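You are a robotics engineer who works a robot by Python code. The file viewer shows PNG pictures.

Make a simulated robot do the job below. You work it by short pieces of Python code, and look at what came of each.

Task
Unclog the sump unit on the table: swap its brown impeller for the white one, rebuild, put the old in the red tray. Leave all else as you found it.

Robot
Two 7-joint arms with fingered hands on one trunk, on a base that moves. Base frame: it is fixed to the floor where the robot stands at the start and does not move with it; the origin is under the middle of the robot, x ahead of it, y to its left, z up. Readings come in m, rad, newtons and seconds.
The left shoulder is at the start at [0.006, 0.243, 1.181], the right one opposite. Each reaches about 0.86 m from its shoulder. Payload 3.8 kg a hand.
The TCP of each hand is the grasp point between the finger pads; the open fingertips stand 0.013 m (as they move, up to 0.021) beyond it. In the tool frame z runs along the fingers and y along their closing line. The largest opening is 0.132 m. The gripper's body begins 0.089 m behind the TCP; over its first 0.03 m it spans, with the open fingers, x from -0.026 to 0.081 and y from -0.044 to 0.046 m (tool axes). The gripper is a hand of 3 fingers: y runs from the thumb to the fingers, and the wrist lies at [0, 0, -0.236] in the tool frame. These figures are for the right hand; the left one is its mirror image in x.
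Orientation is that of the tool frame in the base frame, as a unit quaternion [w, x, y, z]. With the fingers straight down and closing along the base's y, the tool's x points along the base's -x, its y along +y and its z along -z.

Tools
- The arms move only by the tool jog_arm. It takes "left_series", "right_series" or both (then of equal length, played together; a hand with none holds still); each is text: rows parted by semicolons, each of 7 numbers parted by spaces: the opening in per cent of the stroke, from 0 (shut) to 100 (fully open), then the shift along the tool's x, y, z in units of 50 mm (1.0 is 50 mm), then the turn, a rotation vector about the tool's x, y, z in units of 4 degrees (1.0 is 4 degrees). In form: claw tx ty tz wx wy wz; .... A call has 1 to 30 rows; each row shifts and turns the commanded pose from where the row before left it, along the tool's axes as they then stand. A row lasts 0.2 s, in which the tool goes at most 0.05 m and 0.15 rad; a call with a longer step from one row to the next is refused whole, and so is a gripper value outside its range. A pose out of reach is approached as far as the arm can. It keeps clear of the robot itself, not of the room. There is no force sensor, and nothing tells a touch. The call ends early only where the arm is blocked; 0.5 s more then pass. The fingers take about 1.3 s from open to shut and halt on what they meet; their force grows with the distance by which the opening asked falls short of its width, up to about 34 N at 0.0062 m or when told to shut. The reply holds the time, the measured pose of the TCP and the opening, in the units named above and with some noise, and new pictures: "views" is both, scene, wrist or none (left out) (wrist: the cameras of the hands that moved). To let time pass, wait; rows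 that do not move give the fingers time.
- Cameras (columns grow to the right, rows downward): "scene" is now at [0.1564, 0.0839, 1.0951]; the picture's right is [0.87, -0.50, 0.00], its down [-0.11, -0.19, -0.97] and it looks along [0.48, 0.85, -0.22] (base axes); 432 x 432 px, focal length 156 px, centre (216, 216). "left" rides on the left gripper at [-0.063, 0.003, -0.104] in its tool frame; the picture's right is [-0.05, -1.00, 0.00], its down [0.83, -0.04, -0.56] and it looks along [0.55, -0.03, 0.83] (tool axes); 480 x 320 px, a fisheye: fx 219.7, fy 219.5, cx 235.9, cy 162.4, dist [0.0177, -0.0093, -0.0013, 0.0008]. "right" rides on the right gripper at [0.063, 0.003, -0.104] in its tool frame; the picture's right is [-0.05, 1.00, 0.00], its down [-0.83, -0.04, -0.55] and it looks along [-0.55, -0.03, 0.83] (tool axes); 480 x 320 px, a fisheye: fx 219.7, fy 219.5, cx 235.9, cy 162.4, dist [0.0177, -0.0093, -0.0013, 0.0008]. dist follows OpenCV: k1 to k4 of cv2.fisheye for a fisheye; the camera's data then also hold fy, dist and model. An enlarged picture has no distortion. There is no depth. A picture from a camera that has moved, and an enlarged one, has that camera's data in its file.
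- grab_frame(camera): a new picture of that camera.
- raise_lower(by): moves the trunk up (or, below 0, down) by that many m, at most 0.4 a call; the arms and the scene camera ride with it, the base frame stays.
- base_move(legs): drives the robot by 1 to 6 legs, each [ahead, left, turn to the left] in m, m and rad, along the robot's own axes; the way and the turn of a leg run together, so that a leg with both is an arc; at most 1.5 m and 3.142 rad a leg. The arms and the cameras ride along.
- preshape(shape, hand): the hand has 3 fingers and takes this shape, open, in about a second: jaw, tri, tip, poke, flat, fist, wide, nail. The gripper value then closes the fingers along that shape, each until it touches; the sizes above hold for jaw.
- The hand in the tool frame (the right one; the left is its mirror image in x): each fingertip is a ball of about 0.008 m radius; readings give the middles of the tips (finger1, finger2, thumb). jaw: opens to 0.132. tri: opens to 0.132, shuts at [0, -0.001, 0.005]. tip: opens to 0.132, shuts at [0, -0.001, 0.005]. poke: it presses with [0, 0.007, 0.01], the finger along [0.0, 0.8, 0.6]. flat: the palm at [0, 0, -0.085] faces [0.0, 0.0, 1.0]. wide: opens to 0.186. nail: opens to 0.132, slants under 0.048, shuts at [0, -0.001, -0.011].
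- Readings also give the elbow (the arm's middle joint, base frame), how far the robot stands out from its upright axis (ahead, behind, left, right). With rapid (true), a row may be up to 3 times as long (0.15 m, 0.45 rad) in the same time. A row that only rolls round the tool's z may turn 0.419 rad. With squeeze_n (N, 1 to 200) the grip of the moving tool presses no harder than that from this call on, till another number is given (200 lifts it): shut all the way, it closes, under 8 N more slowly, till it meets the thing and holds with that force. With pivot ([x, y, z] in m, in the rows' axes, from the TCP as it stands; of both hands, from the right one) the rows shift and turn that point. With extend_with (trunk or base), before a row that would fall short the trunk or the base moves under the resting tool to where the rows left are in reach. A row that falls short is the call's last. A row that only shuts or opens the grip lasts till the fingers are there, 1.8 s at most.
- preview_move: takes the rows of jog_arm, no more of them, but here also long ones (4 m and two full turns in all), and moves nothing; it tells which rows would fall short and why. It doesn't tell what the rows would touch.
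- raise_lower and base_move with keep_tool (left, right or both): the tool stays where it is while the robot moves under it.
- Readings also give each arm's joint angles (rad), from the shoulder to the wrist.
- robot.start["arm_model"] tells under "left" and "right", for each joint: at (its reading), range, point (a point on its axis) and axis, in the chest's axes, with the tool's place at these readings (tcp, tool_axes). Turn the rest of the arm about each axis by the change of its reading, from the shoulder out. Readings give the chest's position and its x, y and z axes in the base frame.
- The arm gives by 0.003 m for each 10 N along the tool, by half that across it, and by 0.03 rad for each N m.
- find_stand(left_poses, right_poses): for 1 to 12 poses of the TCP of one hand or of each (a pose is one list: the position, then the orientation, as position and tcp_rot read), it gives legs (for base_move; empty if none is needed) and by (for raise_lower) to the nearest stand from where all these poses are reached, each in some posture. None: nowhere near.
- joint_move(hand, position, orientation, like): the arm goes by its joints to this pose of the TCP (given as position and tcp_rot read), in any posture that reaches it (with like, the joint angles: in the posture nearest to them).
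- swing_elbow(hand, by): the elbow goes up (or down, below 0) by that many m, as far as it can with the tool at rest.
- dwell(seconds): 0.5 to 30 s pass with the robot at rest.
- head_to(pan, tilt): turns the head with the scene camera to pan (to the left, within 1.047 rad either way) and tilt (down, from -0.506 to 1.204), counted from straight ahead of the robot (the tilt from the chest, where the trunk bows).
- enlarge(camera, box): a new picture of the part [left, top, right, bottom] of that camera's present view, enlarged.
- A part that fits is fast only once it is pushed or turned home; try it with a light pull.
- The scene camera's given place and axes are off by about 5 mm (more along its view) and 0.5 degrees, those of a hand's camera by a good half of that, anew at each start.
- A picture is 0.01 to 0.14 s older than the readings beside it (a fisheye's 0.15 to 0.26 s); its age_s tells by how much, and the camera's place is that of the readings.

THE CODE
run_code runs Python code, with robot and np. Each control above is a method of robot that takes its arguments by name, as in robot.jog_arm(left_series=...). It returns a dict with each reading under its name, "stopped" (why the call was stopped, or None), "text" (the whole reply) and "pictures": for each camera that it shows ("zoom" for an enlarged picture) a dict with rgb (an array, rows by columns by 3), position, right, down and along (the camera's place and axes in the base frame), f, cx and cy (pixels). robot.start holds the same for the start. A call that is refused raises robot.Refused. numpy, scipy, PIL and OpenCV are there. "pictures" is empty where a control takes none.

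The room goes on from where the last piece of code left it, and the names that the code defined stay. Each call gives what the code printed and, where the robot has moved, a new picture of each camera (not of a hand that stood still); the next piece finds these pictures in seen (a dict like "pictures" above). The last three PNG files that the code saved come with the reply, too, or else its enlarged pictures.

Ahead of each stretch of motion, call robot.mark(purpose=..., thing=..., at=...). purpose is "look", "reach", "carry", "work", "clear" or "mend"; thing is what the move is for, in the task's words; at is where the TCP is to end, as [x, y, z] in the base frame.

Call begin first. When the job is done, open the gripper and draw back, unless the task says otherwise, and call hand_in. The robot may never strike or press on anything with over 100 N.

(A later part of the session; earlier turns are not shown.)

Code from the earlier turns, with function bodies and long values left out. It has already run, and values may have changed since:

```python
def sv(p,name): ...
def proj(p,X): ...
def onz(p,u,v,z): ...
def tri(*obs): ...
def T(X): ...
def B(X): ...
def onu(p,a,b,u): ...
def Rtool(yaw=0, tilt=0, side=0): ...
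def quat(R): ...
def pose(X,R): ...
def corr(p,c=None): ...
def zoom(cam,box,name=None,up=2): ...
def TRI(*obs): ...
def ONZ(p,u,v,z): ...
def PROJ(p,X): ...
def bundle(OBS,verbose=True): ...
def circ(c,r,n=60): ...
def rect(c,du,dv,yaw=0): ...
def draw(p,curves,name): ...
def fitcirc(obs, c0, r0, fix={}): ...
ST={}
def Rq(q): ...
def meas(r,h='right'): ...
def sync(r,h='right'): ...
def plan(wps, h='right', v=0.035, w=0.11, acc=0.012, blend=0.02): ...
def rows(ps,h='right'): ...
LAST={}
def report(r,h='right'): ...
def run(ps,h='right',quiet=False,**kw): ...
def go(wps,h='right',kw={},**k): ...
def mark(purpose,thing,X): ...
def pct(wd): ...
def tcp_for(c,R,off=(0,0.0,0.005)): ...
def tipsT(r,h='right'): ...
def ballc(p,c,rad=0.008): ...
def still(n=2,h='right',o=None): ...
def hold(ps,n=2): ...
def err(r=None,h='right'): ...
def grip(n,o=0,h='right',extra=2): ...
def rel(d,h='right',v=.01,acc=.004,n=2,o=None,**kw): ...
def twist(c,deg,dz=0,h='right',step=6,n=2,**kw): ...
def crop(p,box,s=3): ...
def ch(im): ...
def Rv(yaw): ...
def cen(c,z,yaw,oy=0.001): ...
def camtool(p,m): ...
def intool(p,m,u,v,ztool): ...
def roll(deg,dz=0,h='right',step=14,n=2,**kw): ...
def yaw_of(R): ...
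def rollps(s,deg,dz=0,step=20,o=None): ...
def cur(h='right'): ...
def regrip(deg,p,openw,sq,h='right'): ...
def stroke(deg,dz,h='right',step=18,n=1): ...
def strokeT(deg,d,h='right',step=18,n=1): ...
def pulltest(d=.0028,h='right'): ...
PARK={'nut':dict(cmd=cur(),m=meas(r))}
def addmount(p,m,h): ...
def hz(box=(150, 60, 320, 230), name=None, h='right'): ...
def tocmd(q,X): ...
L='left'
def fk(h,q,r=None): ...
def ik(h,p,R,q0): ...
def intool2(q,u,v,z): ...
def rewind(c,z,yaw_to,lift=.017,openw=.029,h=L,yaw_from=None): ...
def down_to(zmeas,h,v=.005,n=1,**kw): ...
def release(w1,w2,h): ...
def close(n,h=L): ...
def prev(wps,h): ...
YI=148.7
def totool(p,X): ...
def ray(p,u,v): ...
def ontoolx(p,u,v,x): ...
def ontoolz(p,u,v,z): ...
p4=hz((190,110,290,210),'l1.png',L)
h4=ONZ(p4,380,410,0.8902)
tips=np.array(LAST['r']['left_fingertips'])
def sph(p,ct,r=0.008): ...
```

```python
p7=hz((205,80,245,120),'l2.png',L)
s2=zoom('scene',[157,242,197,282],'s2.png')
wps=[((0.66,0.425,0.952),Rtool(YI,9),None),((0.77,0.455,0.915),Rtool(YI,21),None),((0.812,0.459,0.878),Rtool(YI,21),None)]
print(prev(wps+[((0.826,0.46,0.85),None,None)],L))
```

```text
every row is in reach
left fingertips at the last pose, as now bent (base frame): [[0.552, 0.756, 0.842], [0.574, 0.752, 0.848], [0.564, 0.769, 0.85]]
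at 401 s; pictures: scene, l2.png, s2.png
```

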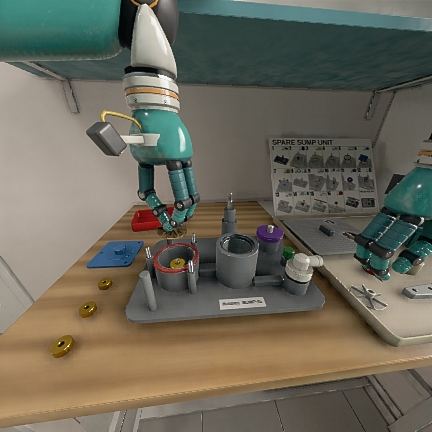

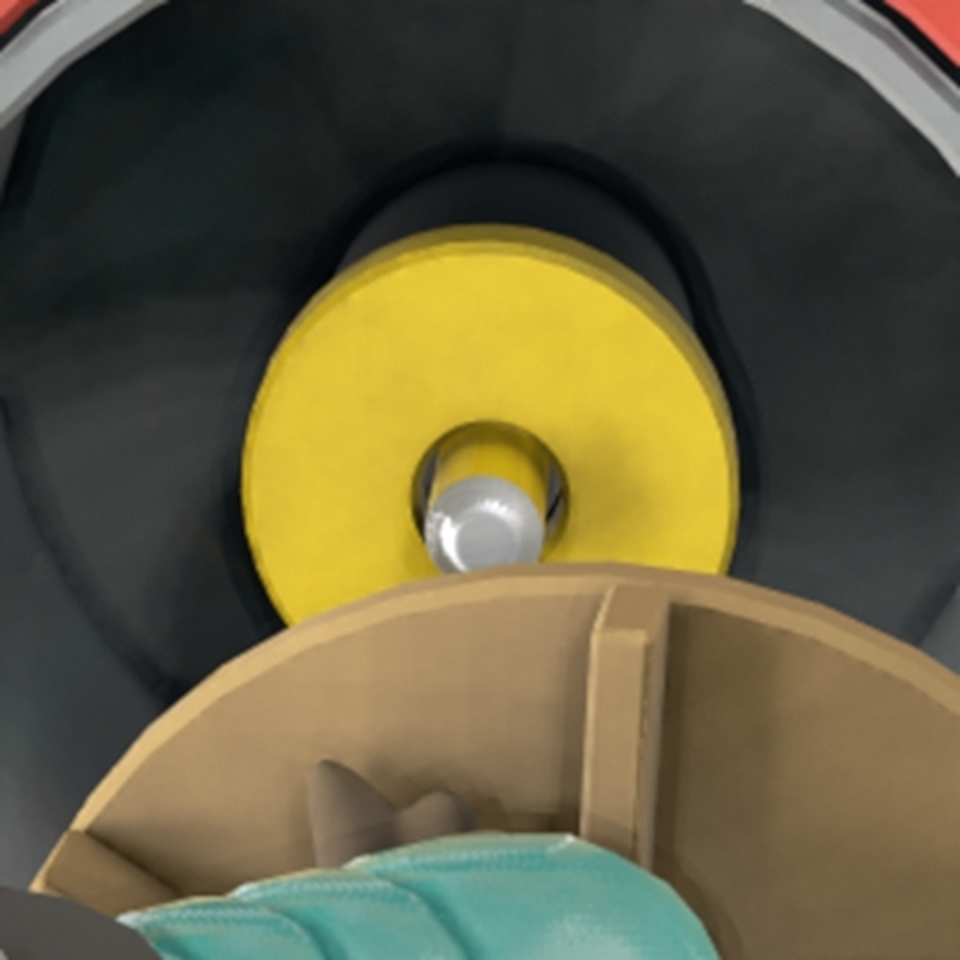

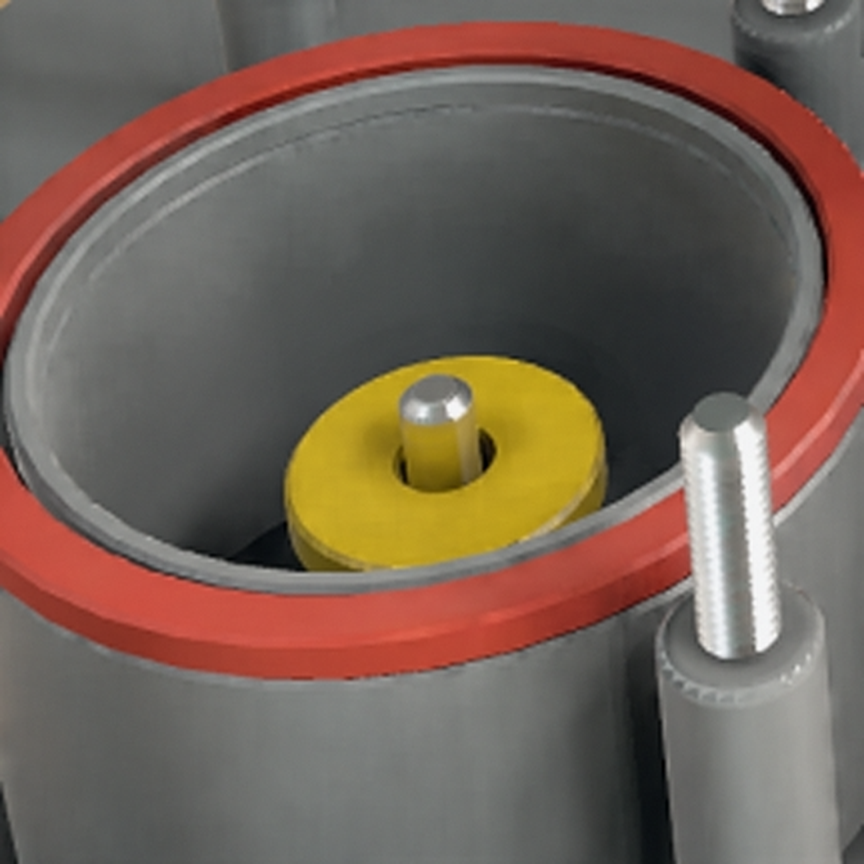

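```python
print('shaft top',TRI((p7,484,538),(s2,436,390)),'washer',TRI((p7,490,492),(s2,445,460)))
print('dia',np.linalg.norm(ONZ(p7,424,530,.879)-ONZ(p7,545,530,.879)))
r=run(hold(plan(wps,L,v=.04,acc=.012,blend=.04),1),L)
p8=hz((110,20,360,270),'l1.png',L)
s3=zoom('scene',[120,180,190,250],'s1.png')
```

```text
shaft top (array([0.5446, 0.3595, 0.8817]), [0.0001, 0.0001]) washer (array([0.5445, 0.3596, 0.8743]), [0.0001, 0.0001])
dia 0.006218251004127926
t 403.8 stop None | tcp [0.8118 0.4619 0.8789] err mm [-0.2  2.9  0.9] rot deg [-0.03  0.03  0.23] | w 0.002 | elbow [0.458 0.588 1.132]
  tips [[-0.0121, 0.0059, 0.0035], [0.0115, 0.0072, 0.004], [-0.0001, -0.0066, 0.0027]] q [1.435, 0.436, -1.126, 0.724, -1.99, 1.175, 1.62]
at 404 s; pictures: scene, left, l1.png, s1.png
```

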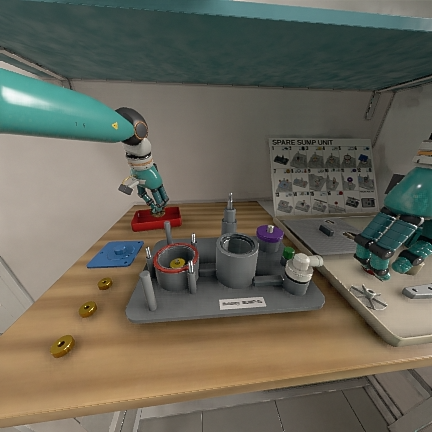

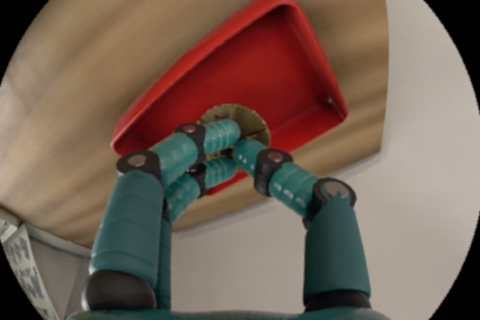

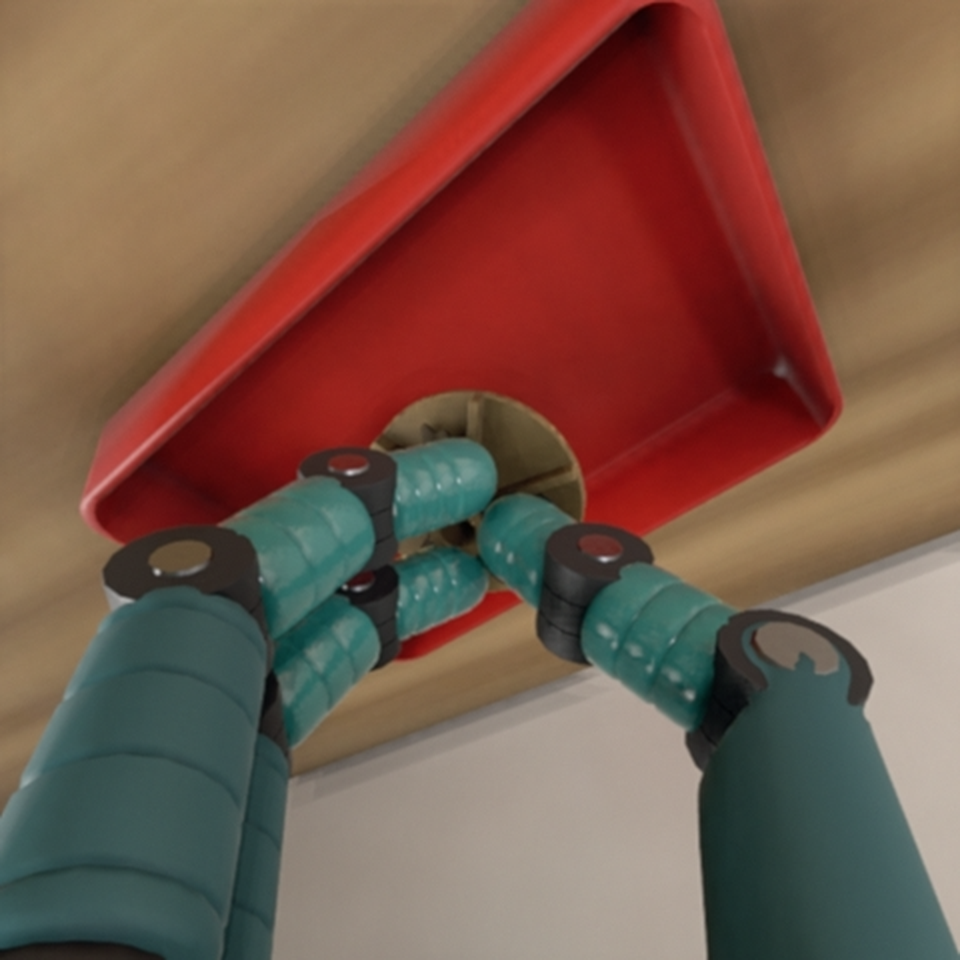

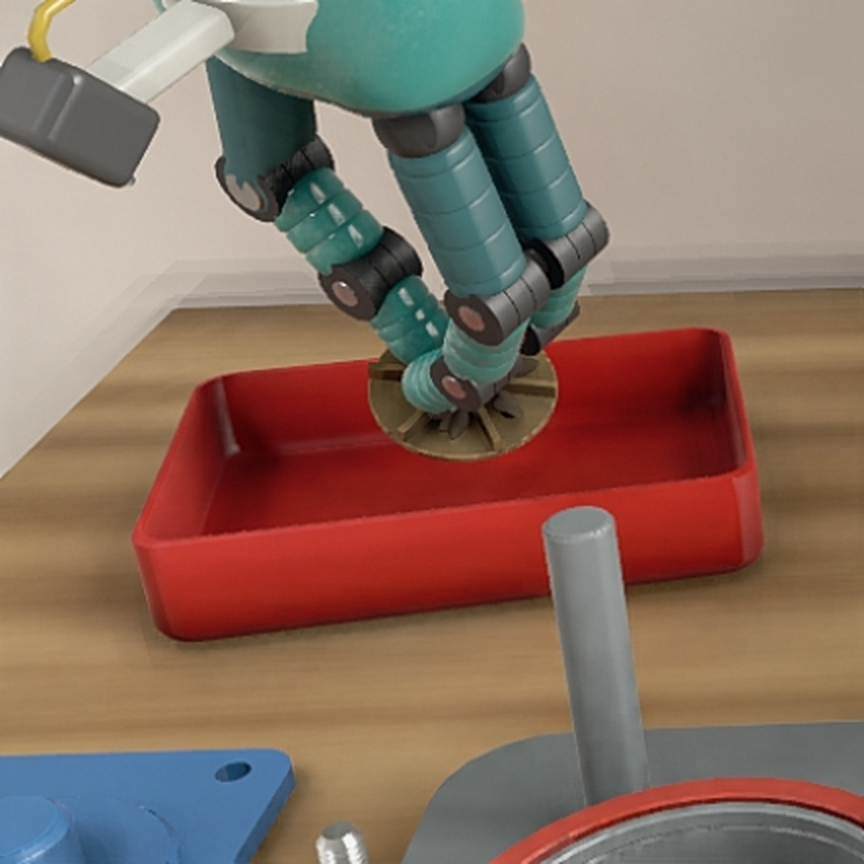

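```python
for n,a,b in [('nr',(85,510),(752,472)),('fl',(838,415),(203,382)),('fr',(405,657),(722,330)),('floor fl',(780,372),(232,452))]:
    print(n,TRI((p8,*a),(s3,*b)))
print(ONZ(s3,135,538,.845),ONZ(p8,400,215,.845))
print(prev([((0.83,0.46,0.85),Rtool(YI,21),None)],L))
```

```text
nr (array([0.783 , 0.3796, 0.848 ]), [0.0013, 0.0013])
fl (array([0.8576, 0.5419, 0.8492]), [0.0002, 0.0002])
fr (array([0.8877, 0.3986, 0.8468]), [0.0012, 0.0012])
floor fl (array([0.8588, 0.5383, 0.8262]), [0.0003, 0.0003])
[0.7683 0.5285 0.845 ] [0.7658 0.4741 0.845 ]
every row is in reach
left fingertips at the last pose, as now bent (base frame): [[0.555, 0.757, 0.842], [0.578, 0.754, 0.849], [0.567, 0.769, 0.849]]
at 404 s; pictures: scene
```

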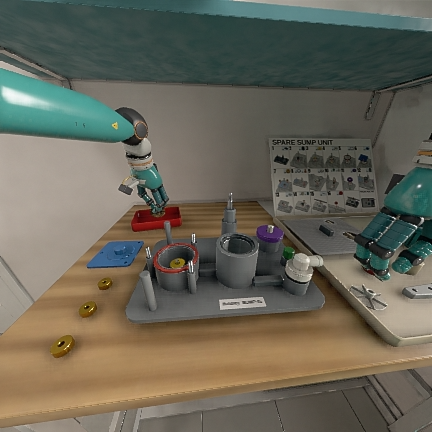

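```python
tl=21
for t_ in (17,18,19,20):
    tx=prev([((0.817,0.458,0.849),Rtool(YI,t_),None)],L)
    if tx.startswith('every'): tl=t_+1; break
print(tl)
zt=0.8238+0.0187*np.cos(np.radians(tl))+0.024*np.sin(np.radians(tl))
print(zt)
r=run(hold(plan([((0.817,0.458,zt-0.0005),Rtool(YI,tl),None)],L,v=.01,acc=.004),2),L)
p8=hz((130,20,340,230),'l1.png',L)
s3=zoom('scene',[120,180,190,250],'s1.png')
```

```text
18
0.8490011647197181
t 405.3 stop None | tcp [0.8158 0.4593 0.8522] err mm [-1.2  1.3  3.7] rot deg [ 0.04 -0.39  0.15] | w 0.0015 | elbow [0.458 0.534 1.127]
  tips [[-0.012, 0.0064, 0.0036], [0.012, 0.0061, 0.0058], [0.0002, -0.0078, 0.0033]] q [1.468, 0.272, -1.103, 0.365, -1.932, 1.121, 1.421]
at 405 s; pictures: scene, left, l1.png, s1.png
```

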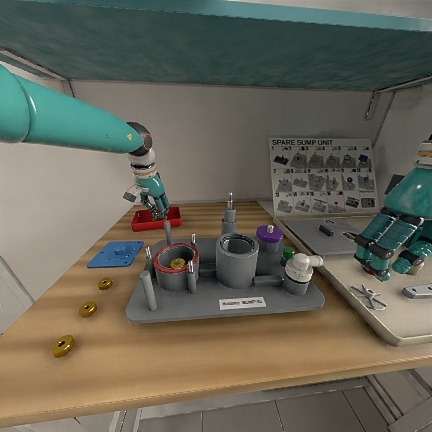

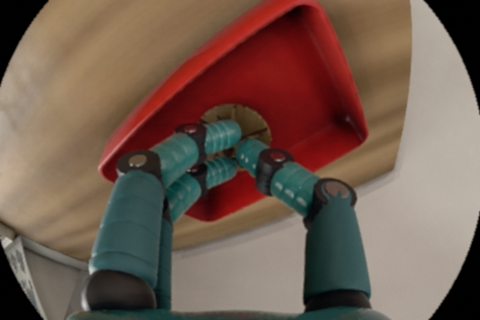

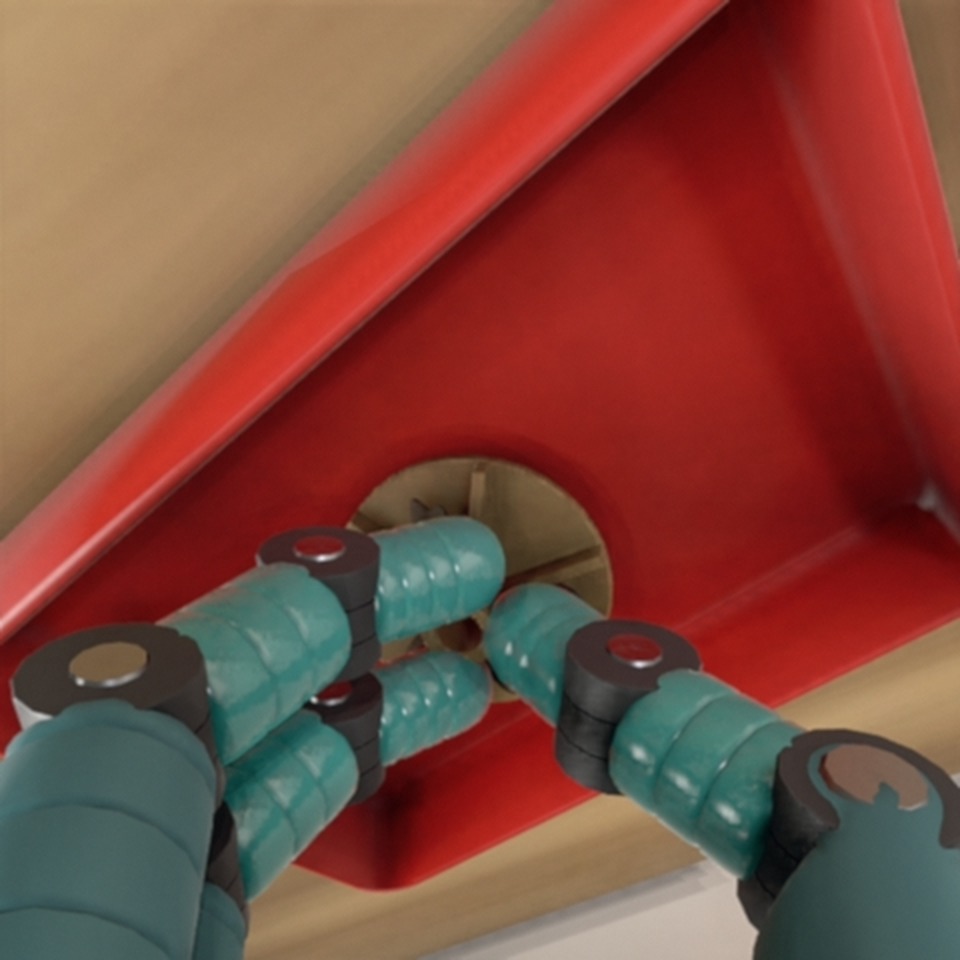

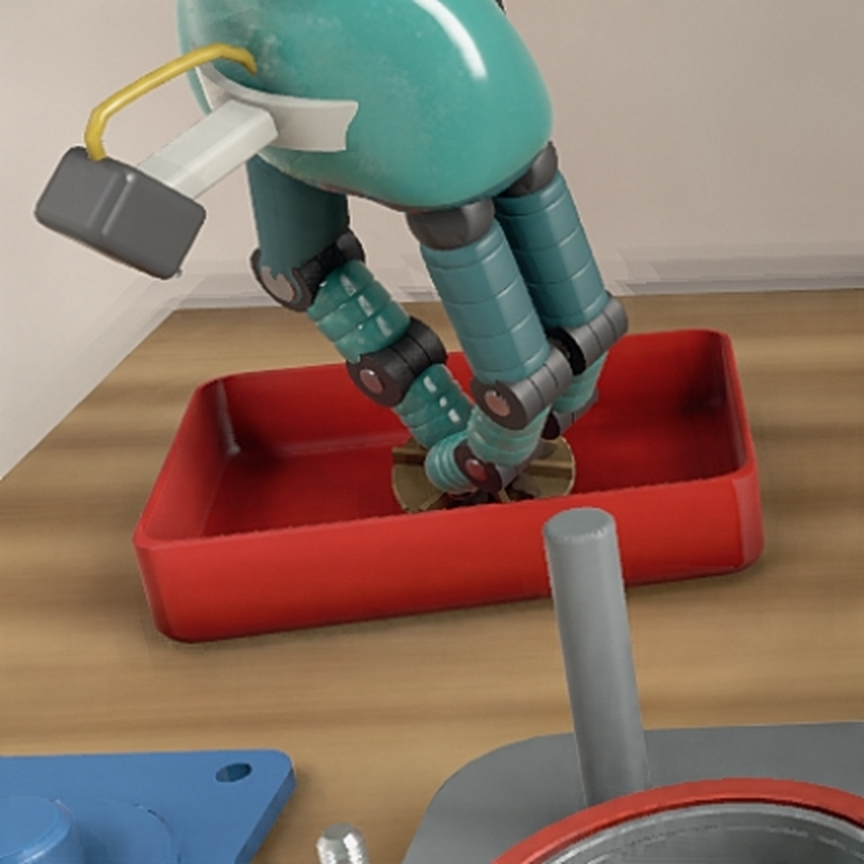

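```python
s=cur(L)
run([(s[0]+[0,0,-.0012],s[1],0),(s[0]+[0,0,-.0022],s[1],0),(s[0]+[0,0,-.0022],s[1],0)],L)
mark('clear','brown impeller',[0.78,0.47,0.905])
release(0.009,0.016,L)
run([cur(L)],L,quiet=True)
r=run(hold(plan([((0.806,0.459,0.882),None,pct(.018)),((0.775,0.47,0.905),Rtool(YI+3,15),pct(.026))],L,v=.025,acc=.008),1),L)
p8=hz((130,20,340,230),'l1.png',L)
s3=zoom('scene',[120,180,190,250],'s1.png')
print(PARK['cover']['cmd'] if 'cmd' in PARK['cover'] else PARK['cover'].keys(), PARK['cover'].keys())
```

```text
t 406.2 stop None | tcp [0.8175 0.4602 0.8506] err mm [0.5 2.2 4.3] rot deg [ 0.06 -0.39  0.04] | w 0.0015 | elbow [0.462 0.533 1.128]
  tips [[-0.012, 0.0064, 0.0036], [0.012, 0.0061, 0.0058], [0.0002, -0.0078, 0.0033]] q [1.47, 0.269, -1.101, 0.356, -1.93, 1.117, 1.415]
t 410.1 stop None | tcp [0.7736 0.4706 0.9051] err mm [-1.4  0.6  0.1] rot deg [-0.02 -0.26  0.3 ] | w 0.0241 | elbow [0.457 0.624 1.144]
  tips [[-0.0113, 0.0211, 0.0056], [0.0118, 0.0209, 0.0052], [-0.0004, -0.0224, 0.0038]] q [1.435, 0.555, -1.107, 0.937, -1.93, 1.344, 1.742]
(array([0.655 , 0.515 , 0.8382]), array([[ 0.9972,  0.075 ,  0.    ],
       [ 0.075 , -0.9972,  0.    ],
       [ 0.    ,  0.    , -1.    ]]), 0.0) dict_keys(['cmd', 'm', 'pic'])
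at 410 s; pictures: scene, left, l1.png, s1.png
```

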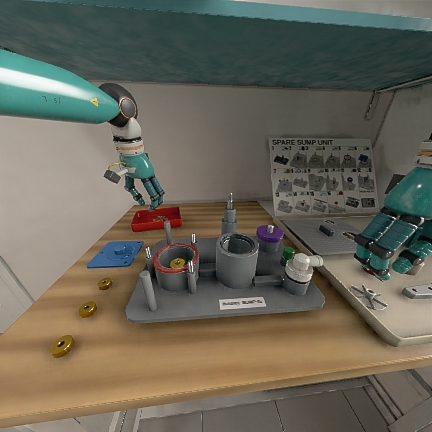

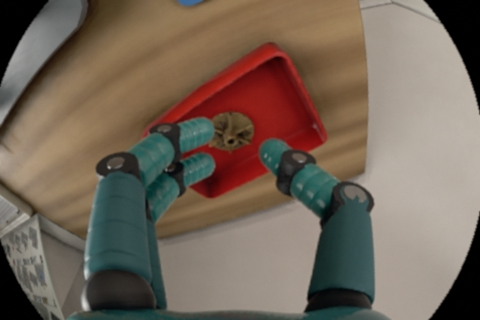

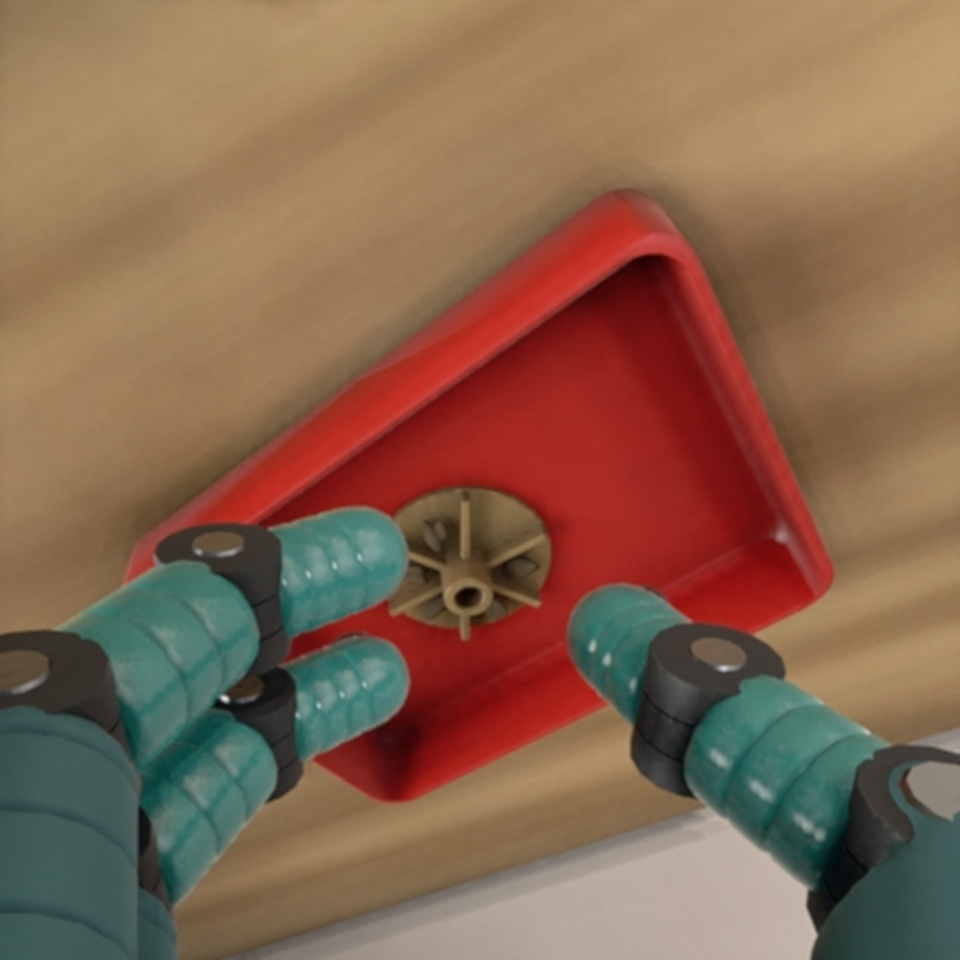

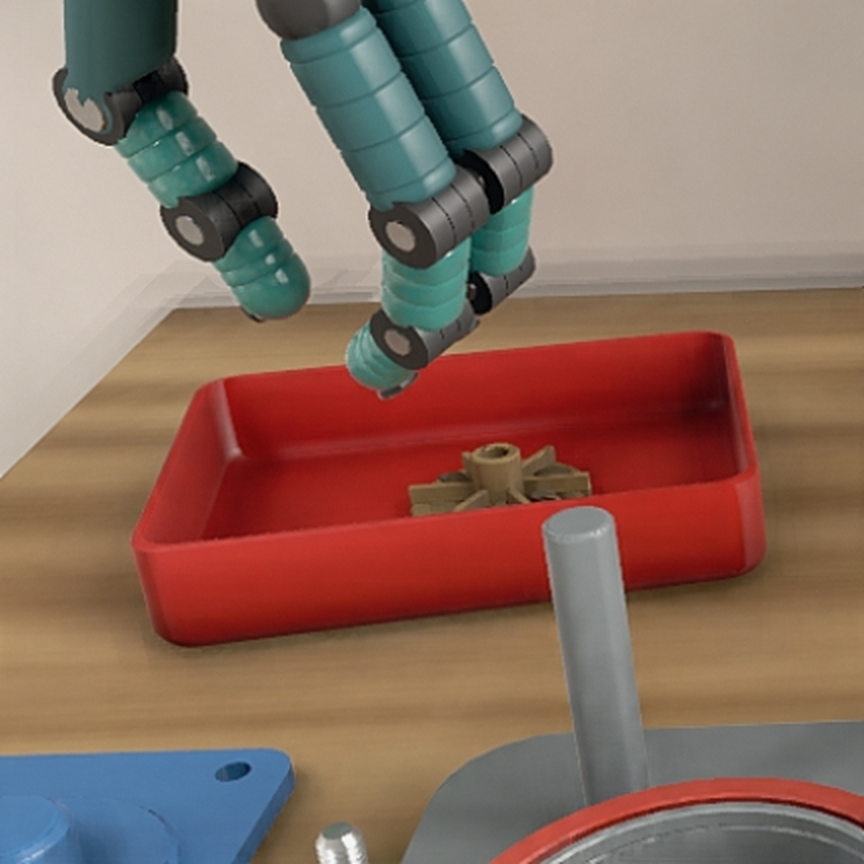

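```python
def run2(pl_,pr_,quiet=False,**kw):
    n=max(len(pl_),len(pr_)); pl_=pl_+[pl_[-1]]*(n-len(pl_)); pr_=pr_+[pr_[-1]]*(n-len(pr_))
    for i in range(0,n,30):
        a,b=pl_[i:i+30],pr_[i:i+30]
        r=robot.jog_arm(left_series=rows(a,L),right_series=rows(b,'right'),**kw)
        ST[L]={'p':a[-1][0],'R':a[-1][1],'o':a[-1][2]}; ST['right']={'p':b[-1][0],'R':b[-1][1],'o':b[-1][2]}; LAST['r']=r
        if r['stopped']: print(r['text']); break
    if not quiet: report(r,L); report(r,'right')
    return r
cW=np.array([0.4822,0.0307]); YW=-30.4
tgtW=cen(cW,0.8396-0.002-0.001,YW,oy=0.0037); print(tgtW)
mark('reach','white impeller',tgtW)
r=robot.preshape(shape='jaw',hand='right'); ST['right']['o']=100; LAST['r']=r; report(r,'right')
a=plan([((0.70,0.505,0.90),Rtool(158,3),pct(.036)),((0.655,0.515,0.885),Rv(160),pct(.042))],L,v=.03,acc=.01,blend=.03)
b=plan([(tgtW+[0,0,0.034],Rv(YW*0.8),pct(.03)),(tgtW+[0,0,0.013],Rv(YW),pct(.0135))],'right',v=.016,acc=.008)
print(len(a),len(b))
r=run2(hold(a,2),hold(b,3))
w1=hz((190,110,290,210),'r1.png','right')
c1=hz((130,20,340,230),'l1.png',L)
```

```text
[0.4803 0.0275 0.8416]
t 411.0 stop None | tcp [0.4806 0.0264 0.8961] err mm [-0.4 -2.1  1.1] rot deg [-0.06  0.25 -0.17] | w 0.124 | elbow [ 0.307 -0.195  1.236]
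  tips [[0.0122, 0.0723, 0.0067], [-0.0118, 0.0719, 0.0062], [0.0007, -0.072, 0.0053]] q [1.384, 1.461, -1.475, 2.154, 1.531, -1.234, -0.565]
7 7
t 413.5 stop None | tcp [0.6534 0.515  0.8849] err mm [-1.6  0.  -0.1] rot deg [-0.09 -0.21  0.4 ] | w 0.0394 | elbow [0.423 0.708 1.128]
  tips [[-0.0119, 0.0286, 0.0056], [0.0118, 0.0281, 0.0061], [0.0003, -0.0302, 0.0048]] q [1.283, 0.792, -1.065, 1.367, -1.777, 1.562, 2.019]
t 413.5 stop None | tcp [0.4815 0.0246 0.8554] err mm [ 1.2 -2.9  0.8] rot deg [-0.15 -0.05  0.14] | w 0.0131 | elbow [ 0.312 -0.192  1.21 ]
  tips [[0.0114, 0.0134, 0.0047], [-0.0122, 0.0129, 0.0054], [0.0002, -0.0172, 0.0041]] q [1.292, 1.41, -1.487, 2.117, 1.435, -1.175, -0.024]
at 414 s; pictures: scene, right, left, r1.png, l1.png
```

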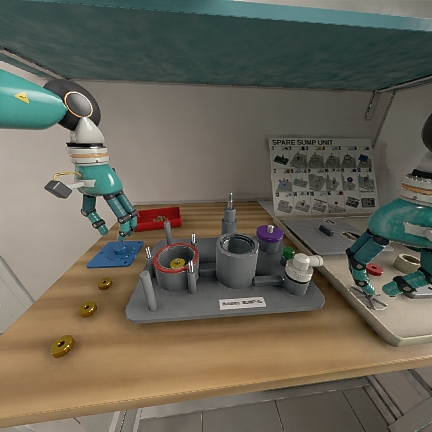

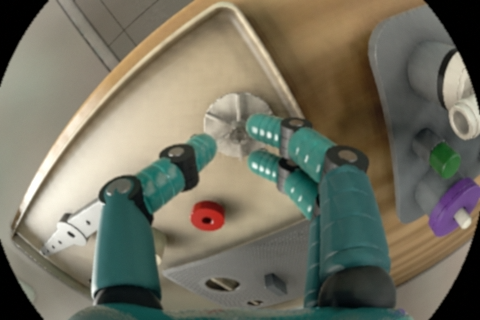

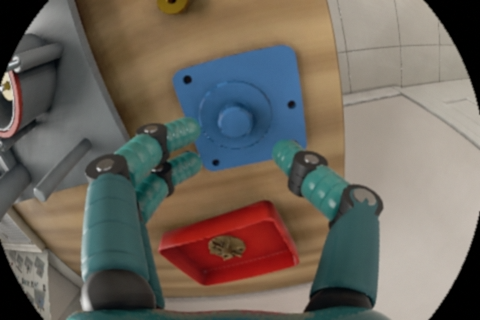

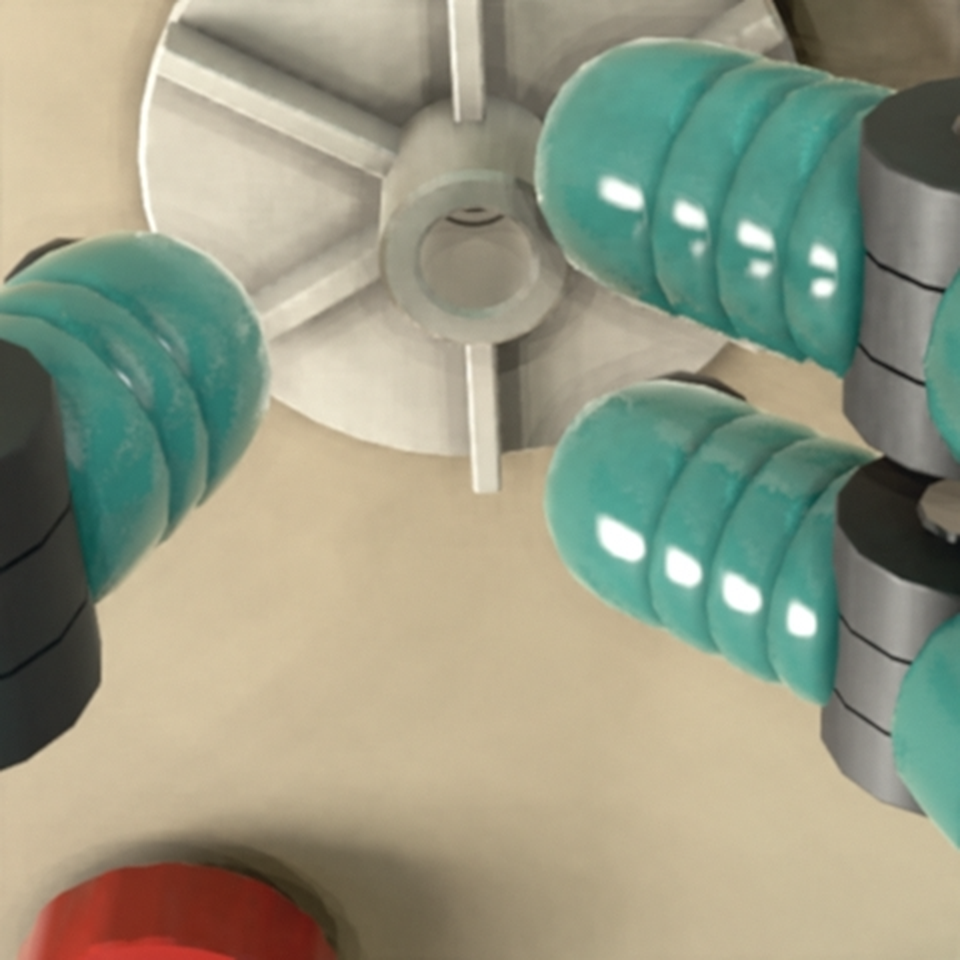

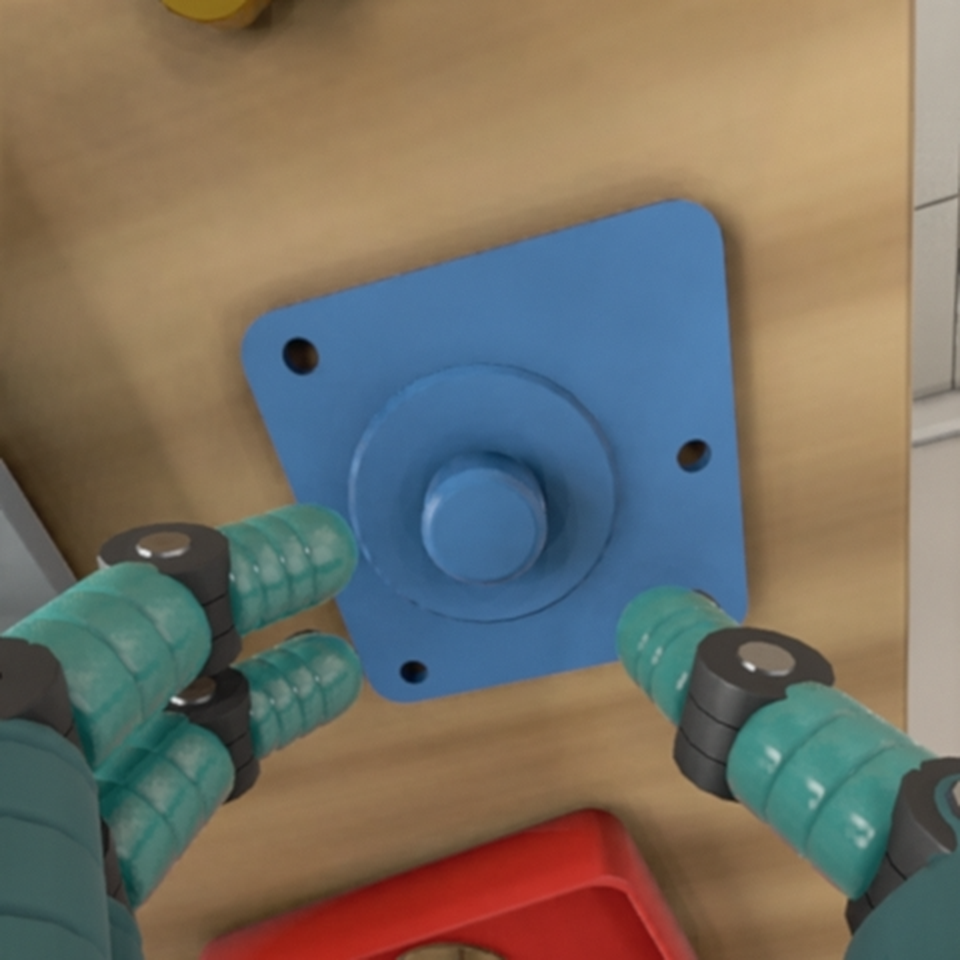

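```python
hw=ONZ(w1,474,258,0.8396); print(hw,totool(w1,hw),tocmd(w1,hw))
print('dia',np.linalg.norm(ONZ(w1,383,262,.8396)-ONZ(w1,566,255,.8396)))
s4=zoom('scene',[335,255,415,335],'s1.png')
```

```text
[0.4826 0.0278 0.8396] [0.0007 0.0034 0.0158] [0.4814 0.0307 0.8388]
dia 0.012135017440702691
at 414 s; pictures: s1.png
```

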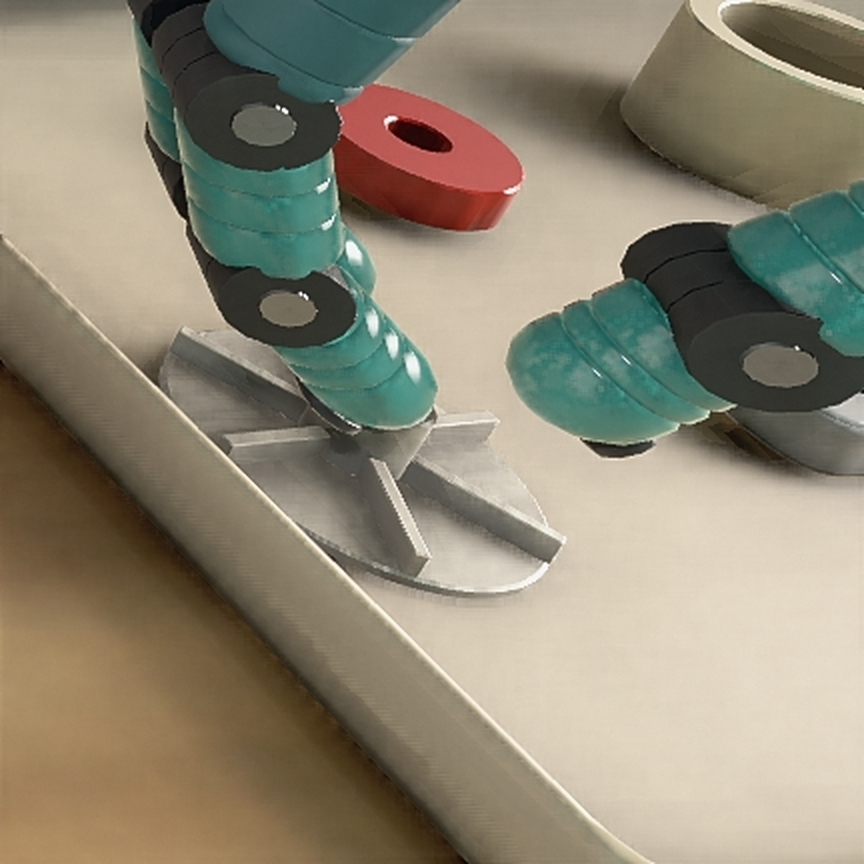

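```python
R_=ST['right']['R']; d=T(R_@np.array([0.0009,0.0008,0]))
p=ST['right']['p']+d; p[2]=0.8424-0.0008
r=run(hold(plan([(p,None,pct(.0135))],'right',v=.006,acc=.004),2),'right')
r=close(10,'right'); report(r,'right')
w2=hz((190,110,290,210),'r1.png','right')
mark('carry','white impeller',[0.543,0.357,0.893])
r=rel([0,0,0.012],'right',v=.005,acc=.003,n=2)
w3=hz((190,110,290,210),'r2.png','right')
s4=zoom('scene',[335,255,415,335],'s1.png')
```

```text
t 414.6 stop None | tcp [0.4801 0.0283 0.8448] err mm [ 0.1 -0.3  3.2] rot deg [ 0.05 -0.15  0.14] | w 0.013 | elbow [ 0.315 -0.19   1.203]
  tips [[0.0122, 0.0149, 0.0049], [-0.0127, 0.0139, 0.0052], [-0.0003, -0.0159, 0.0038]] q [1.271, 1.395, -1.494, 2.11, 1.407, -1.157, -0.014]
t 415.9 stop None | tcp [0.4803 0.0269 0.8437] err mm [ 0.4 -1.7  2.1] rot deg [-0.05 -0.1   0.14] | w 0.0038 | elbow [ 0.315 -0.19   1.203]
  tips [[0.0119, 0.0097, 0.0059], [-0.0118, 0.0098, 0.004], [0.0003, -0.0085, 0.0028]] q [1.269, 1.393, -1.496, 2.108, 1.405, -1.157, -0.014]
t 417.7 stop None | tcp [0.4788 0.0271 0.8566] err mm [-1.2 -1.6  3. ] rot deg [-0.15 -0.05  0.26] | w 0.0038 | elbow [ 0.312 -0.191  1.211]
  tips [[0.0119, 0.0097, 0.0059], [-0.0121, 0.0091, 0.0039], [0.0003, -0.0085, 0.0028]] q [1.285, 1.41, -1.482, 2.122, 1.429, -1.176, -0.017]
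at 418 s; pictures: scene, right, r1.png, r2.png, s1.png
```

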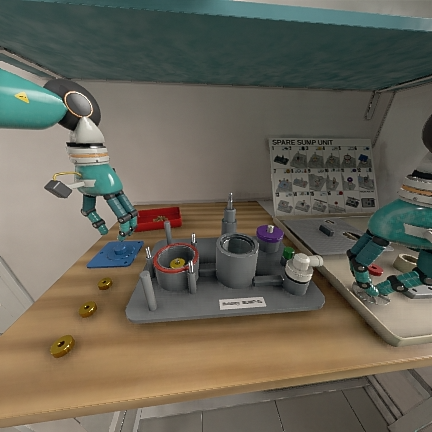

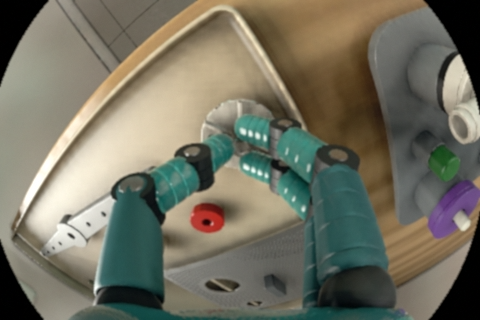

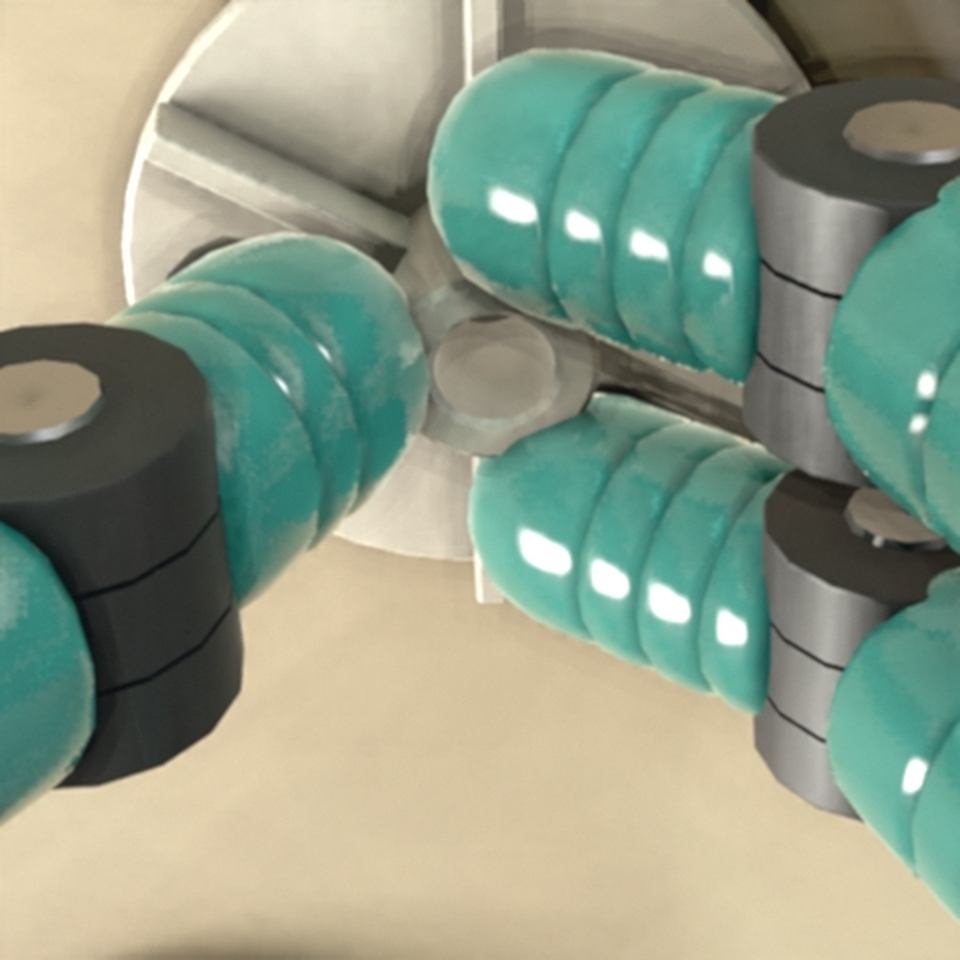

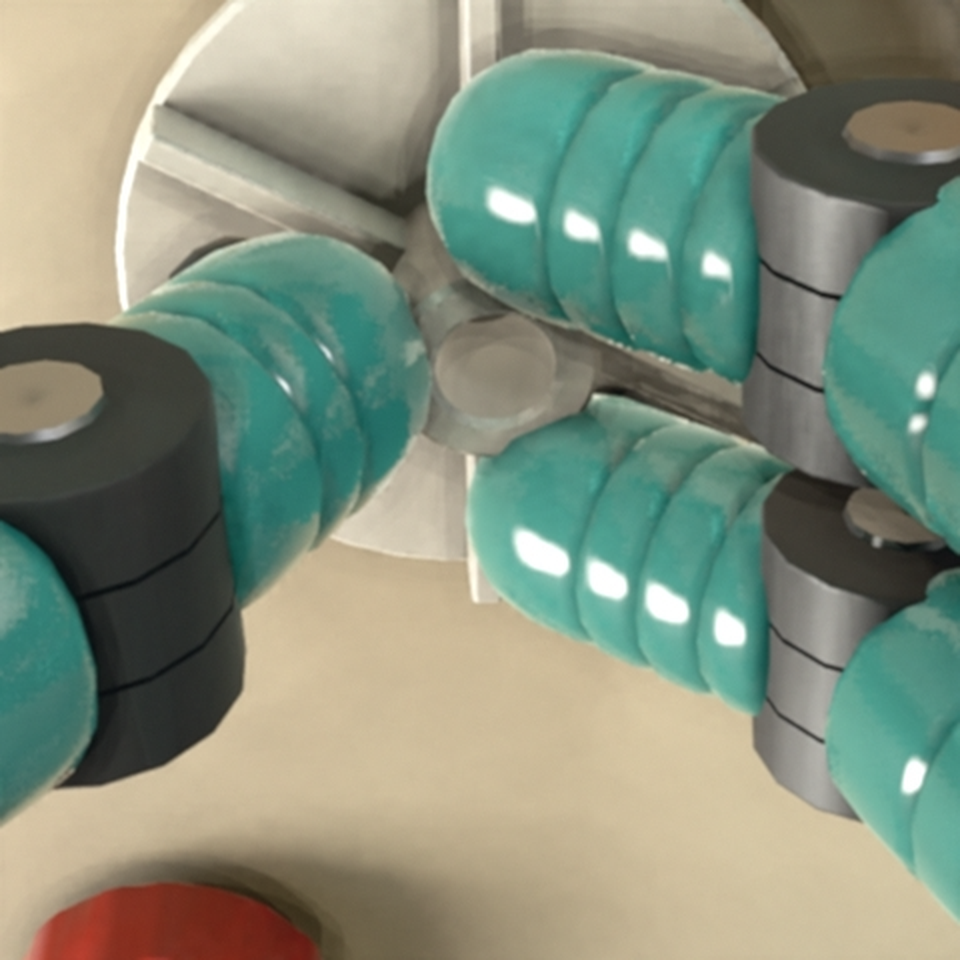

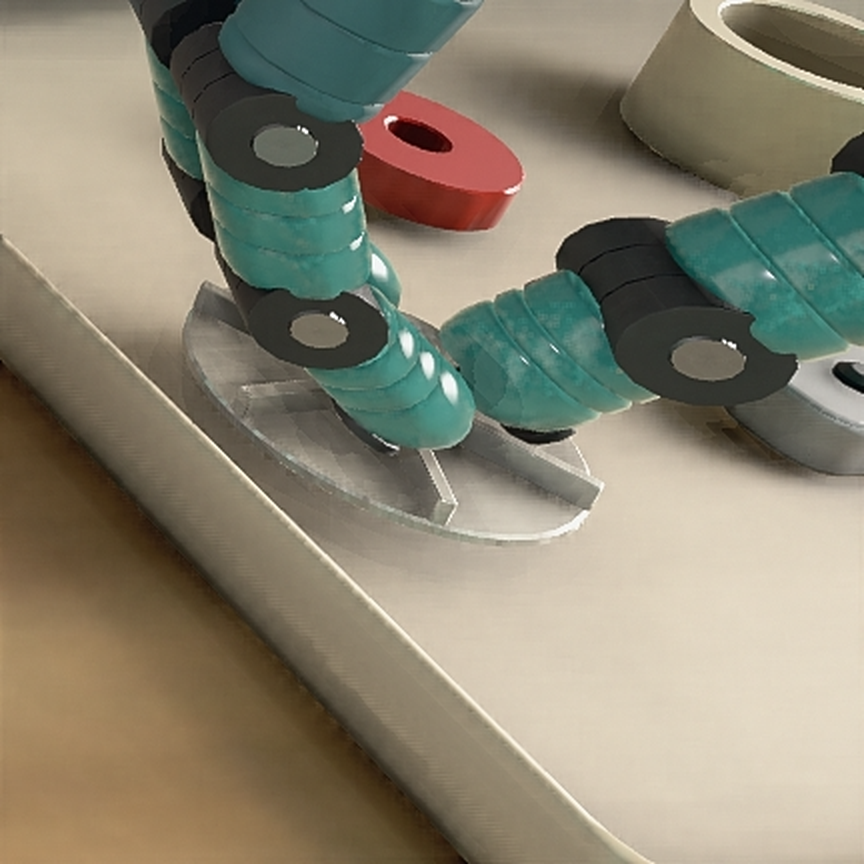

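```python
SH=np.array([0.5446,0.3596])
hubT=ontoolz(w3,495,370,0.0041); print('hub in tool',hubT)
off=T(Rv(YW)@np.array([hubT[0],hubT[1],0])); print(off)
tg=np.r_[SH,0]-off-np.array([-0.0005,-0.002,0]); print(tg)
wps=[((0.483,0.035,0.95),None,None),((0.53,0.25,0.958),None,None),((tg[0],tg[1],0.955),None,None),((tg[0],tg[1],0.922),None,None)]
print(prev(wps+[((tg[0],tg[1],0.89),None,None)],'right'))
r=run(hold(plan(wps,'right',v=.04,acc=.012,blend=.035),2),'right')
w4=hz((150,50,330,230),'r1.png','right')
s5=zoom('scene',[140,215,220,295],'s1.png')
```

```text
hub in tool [-0.0012  0.0043  0.0041]
[0.0033 0.0031 0.    ]
[0.5418 0.3585 0.    ]
every row is in reach
right fingertips at the last pose, as now bent (base frame): [[0.336, 0.557, 0.886], [0.36, 0.556, 0.887], [0.346, 0.538, 0.888]]
t 421.2 stop None | tcp [0.5399 0.3545 0.9225] err mm [-1.9 -4.   0.5] rot deg [-0.15 -0.05  0.26] | w 0.0037 | elbow [0.467 0.069 1.207]
  tips [[0.0119, 0.0097, 0.0059], [-0.0121, 0.0091, 0.0039], [0.0002, -0.0079, 0.0032]] q [1.669, 0.483, -1.429, 1.573, 1.599, -1.415, 0.382]
at 421 s; pictures: scene, right, r1.png, s1.png
```

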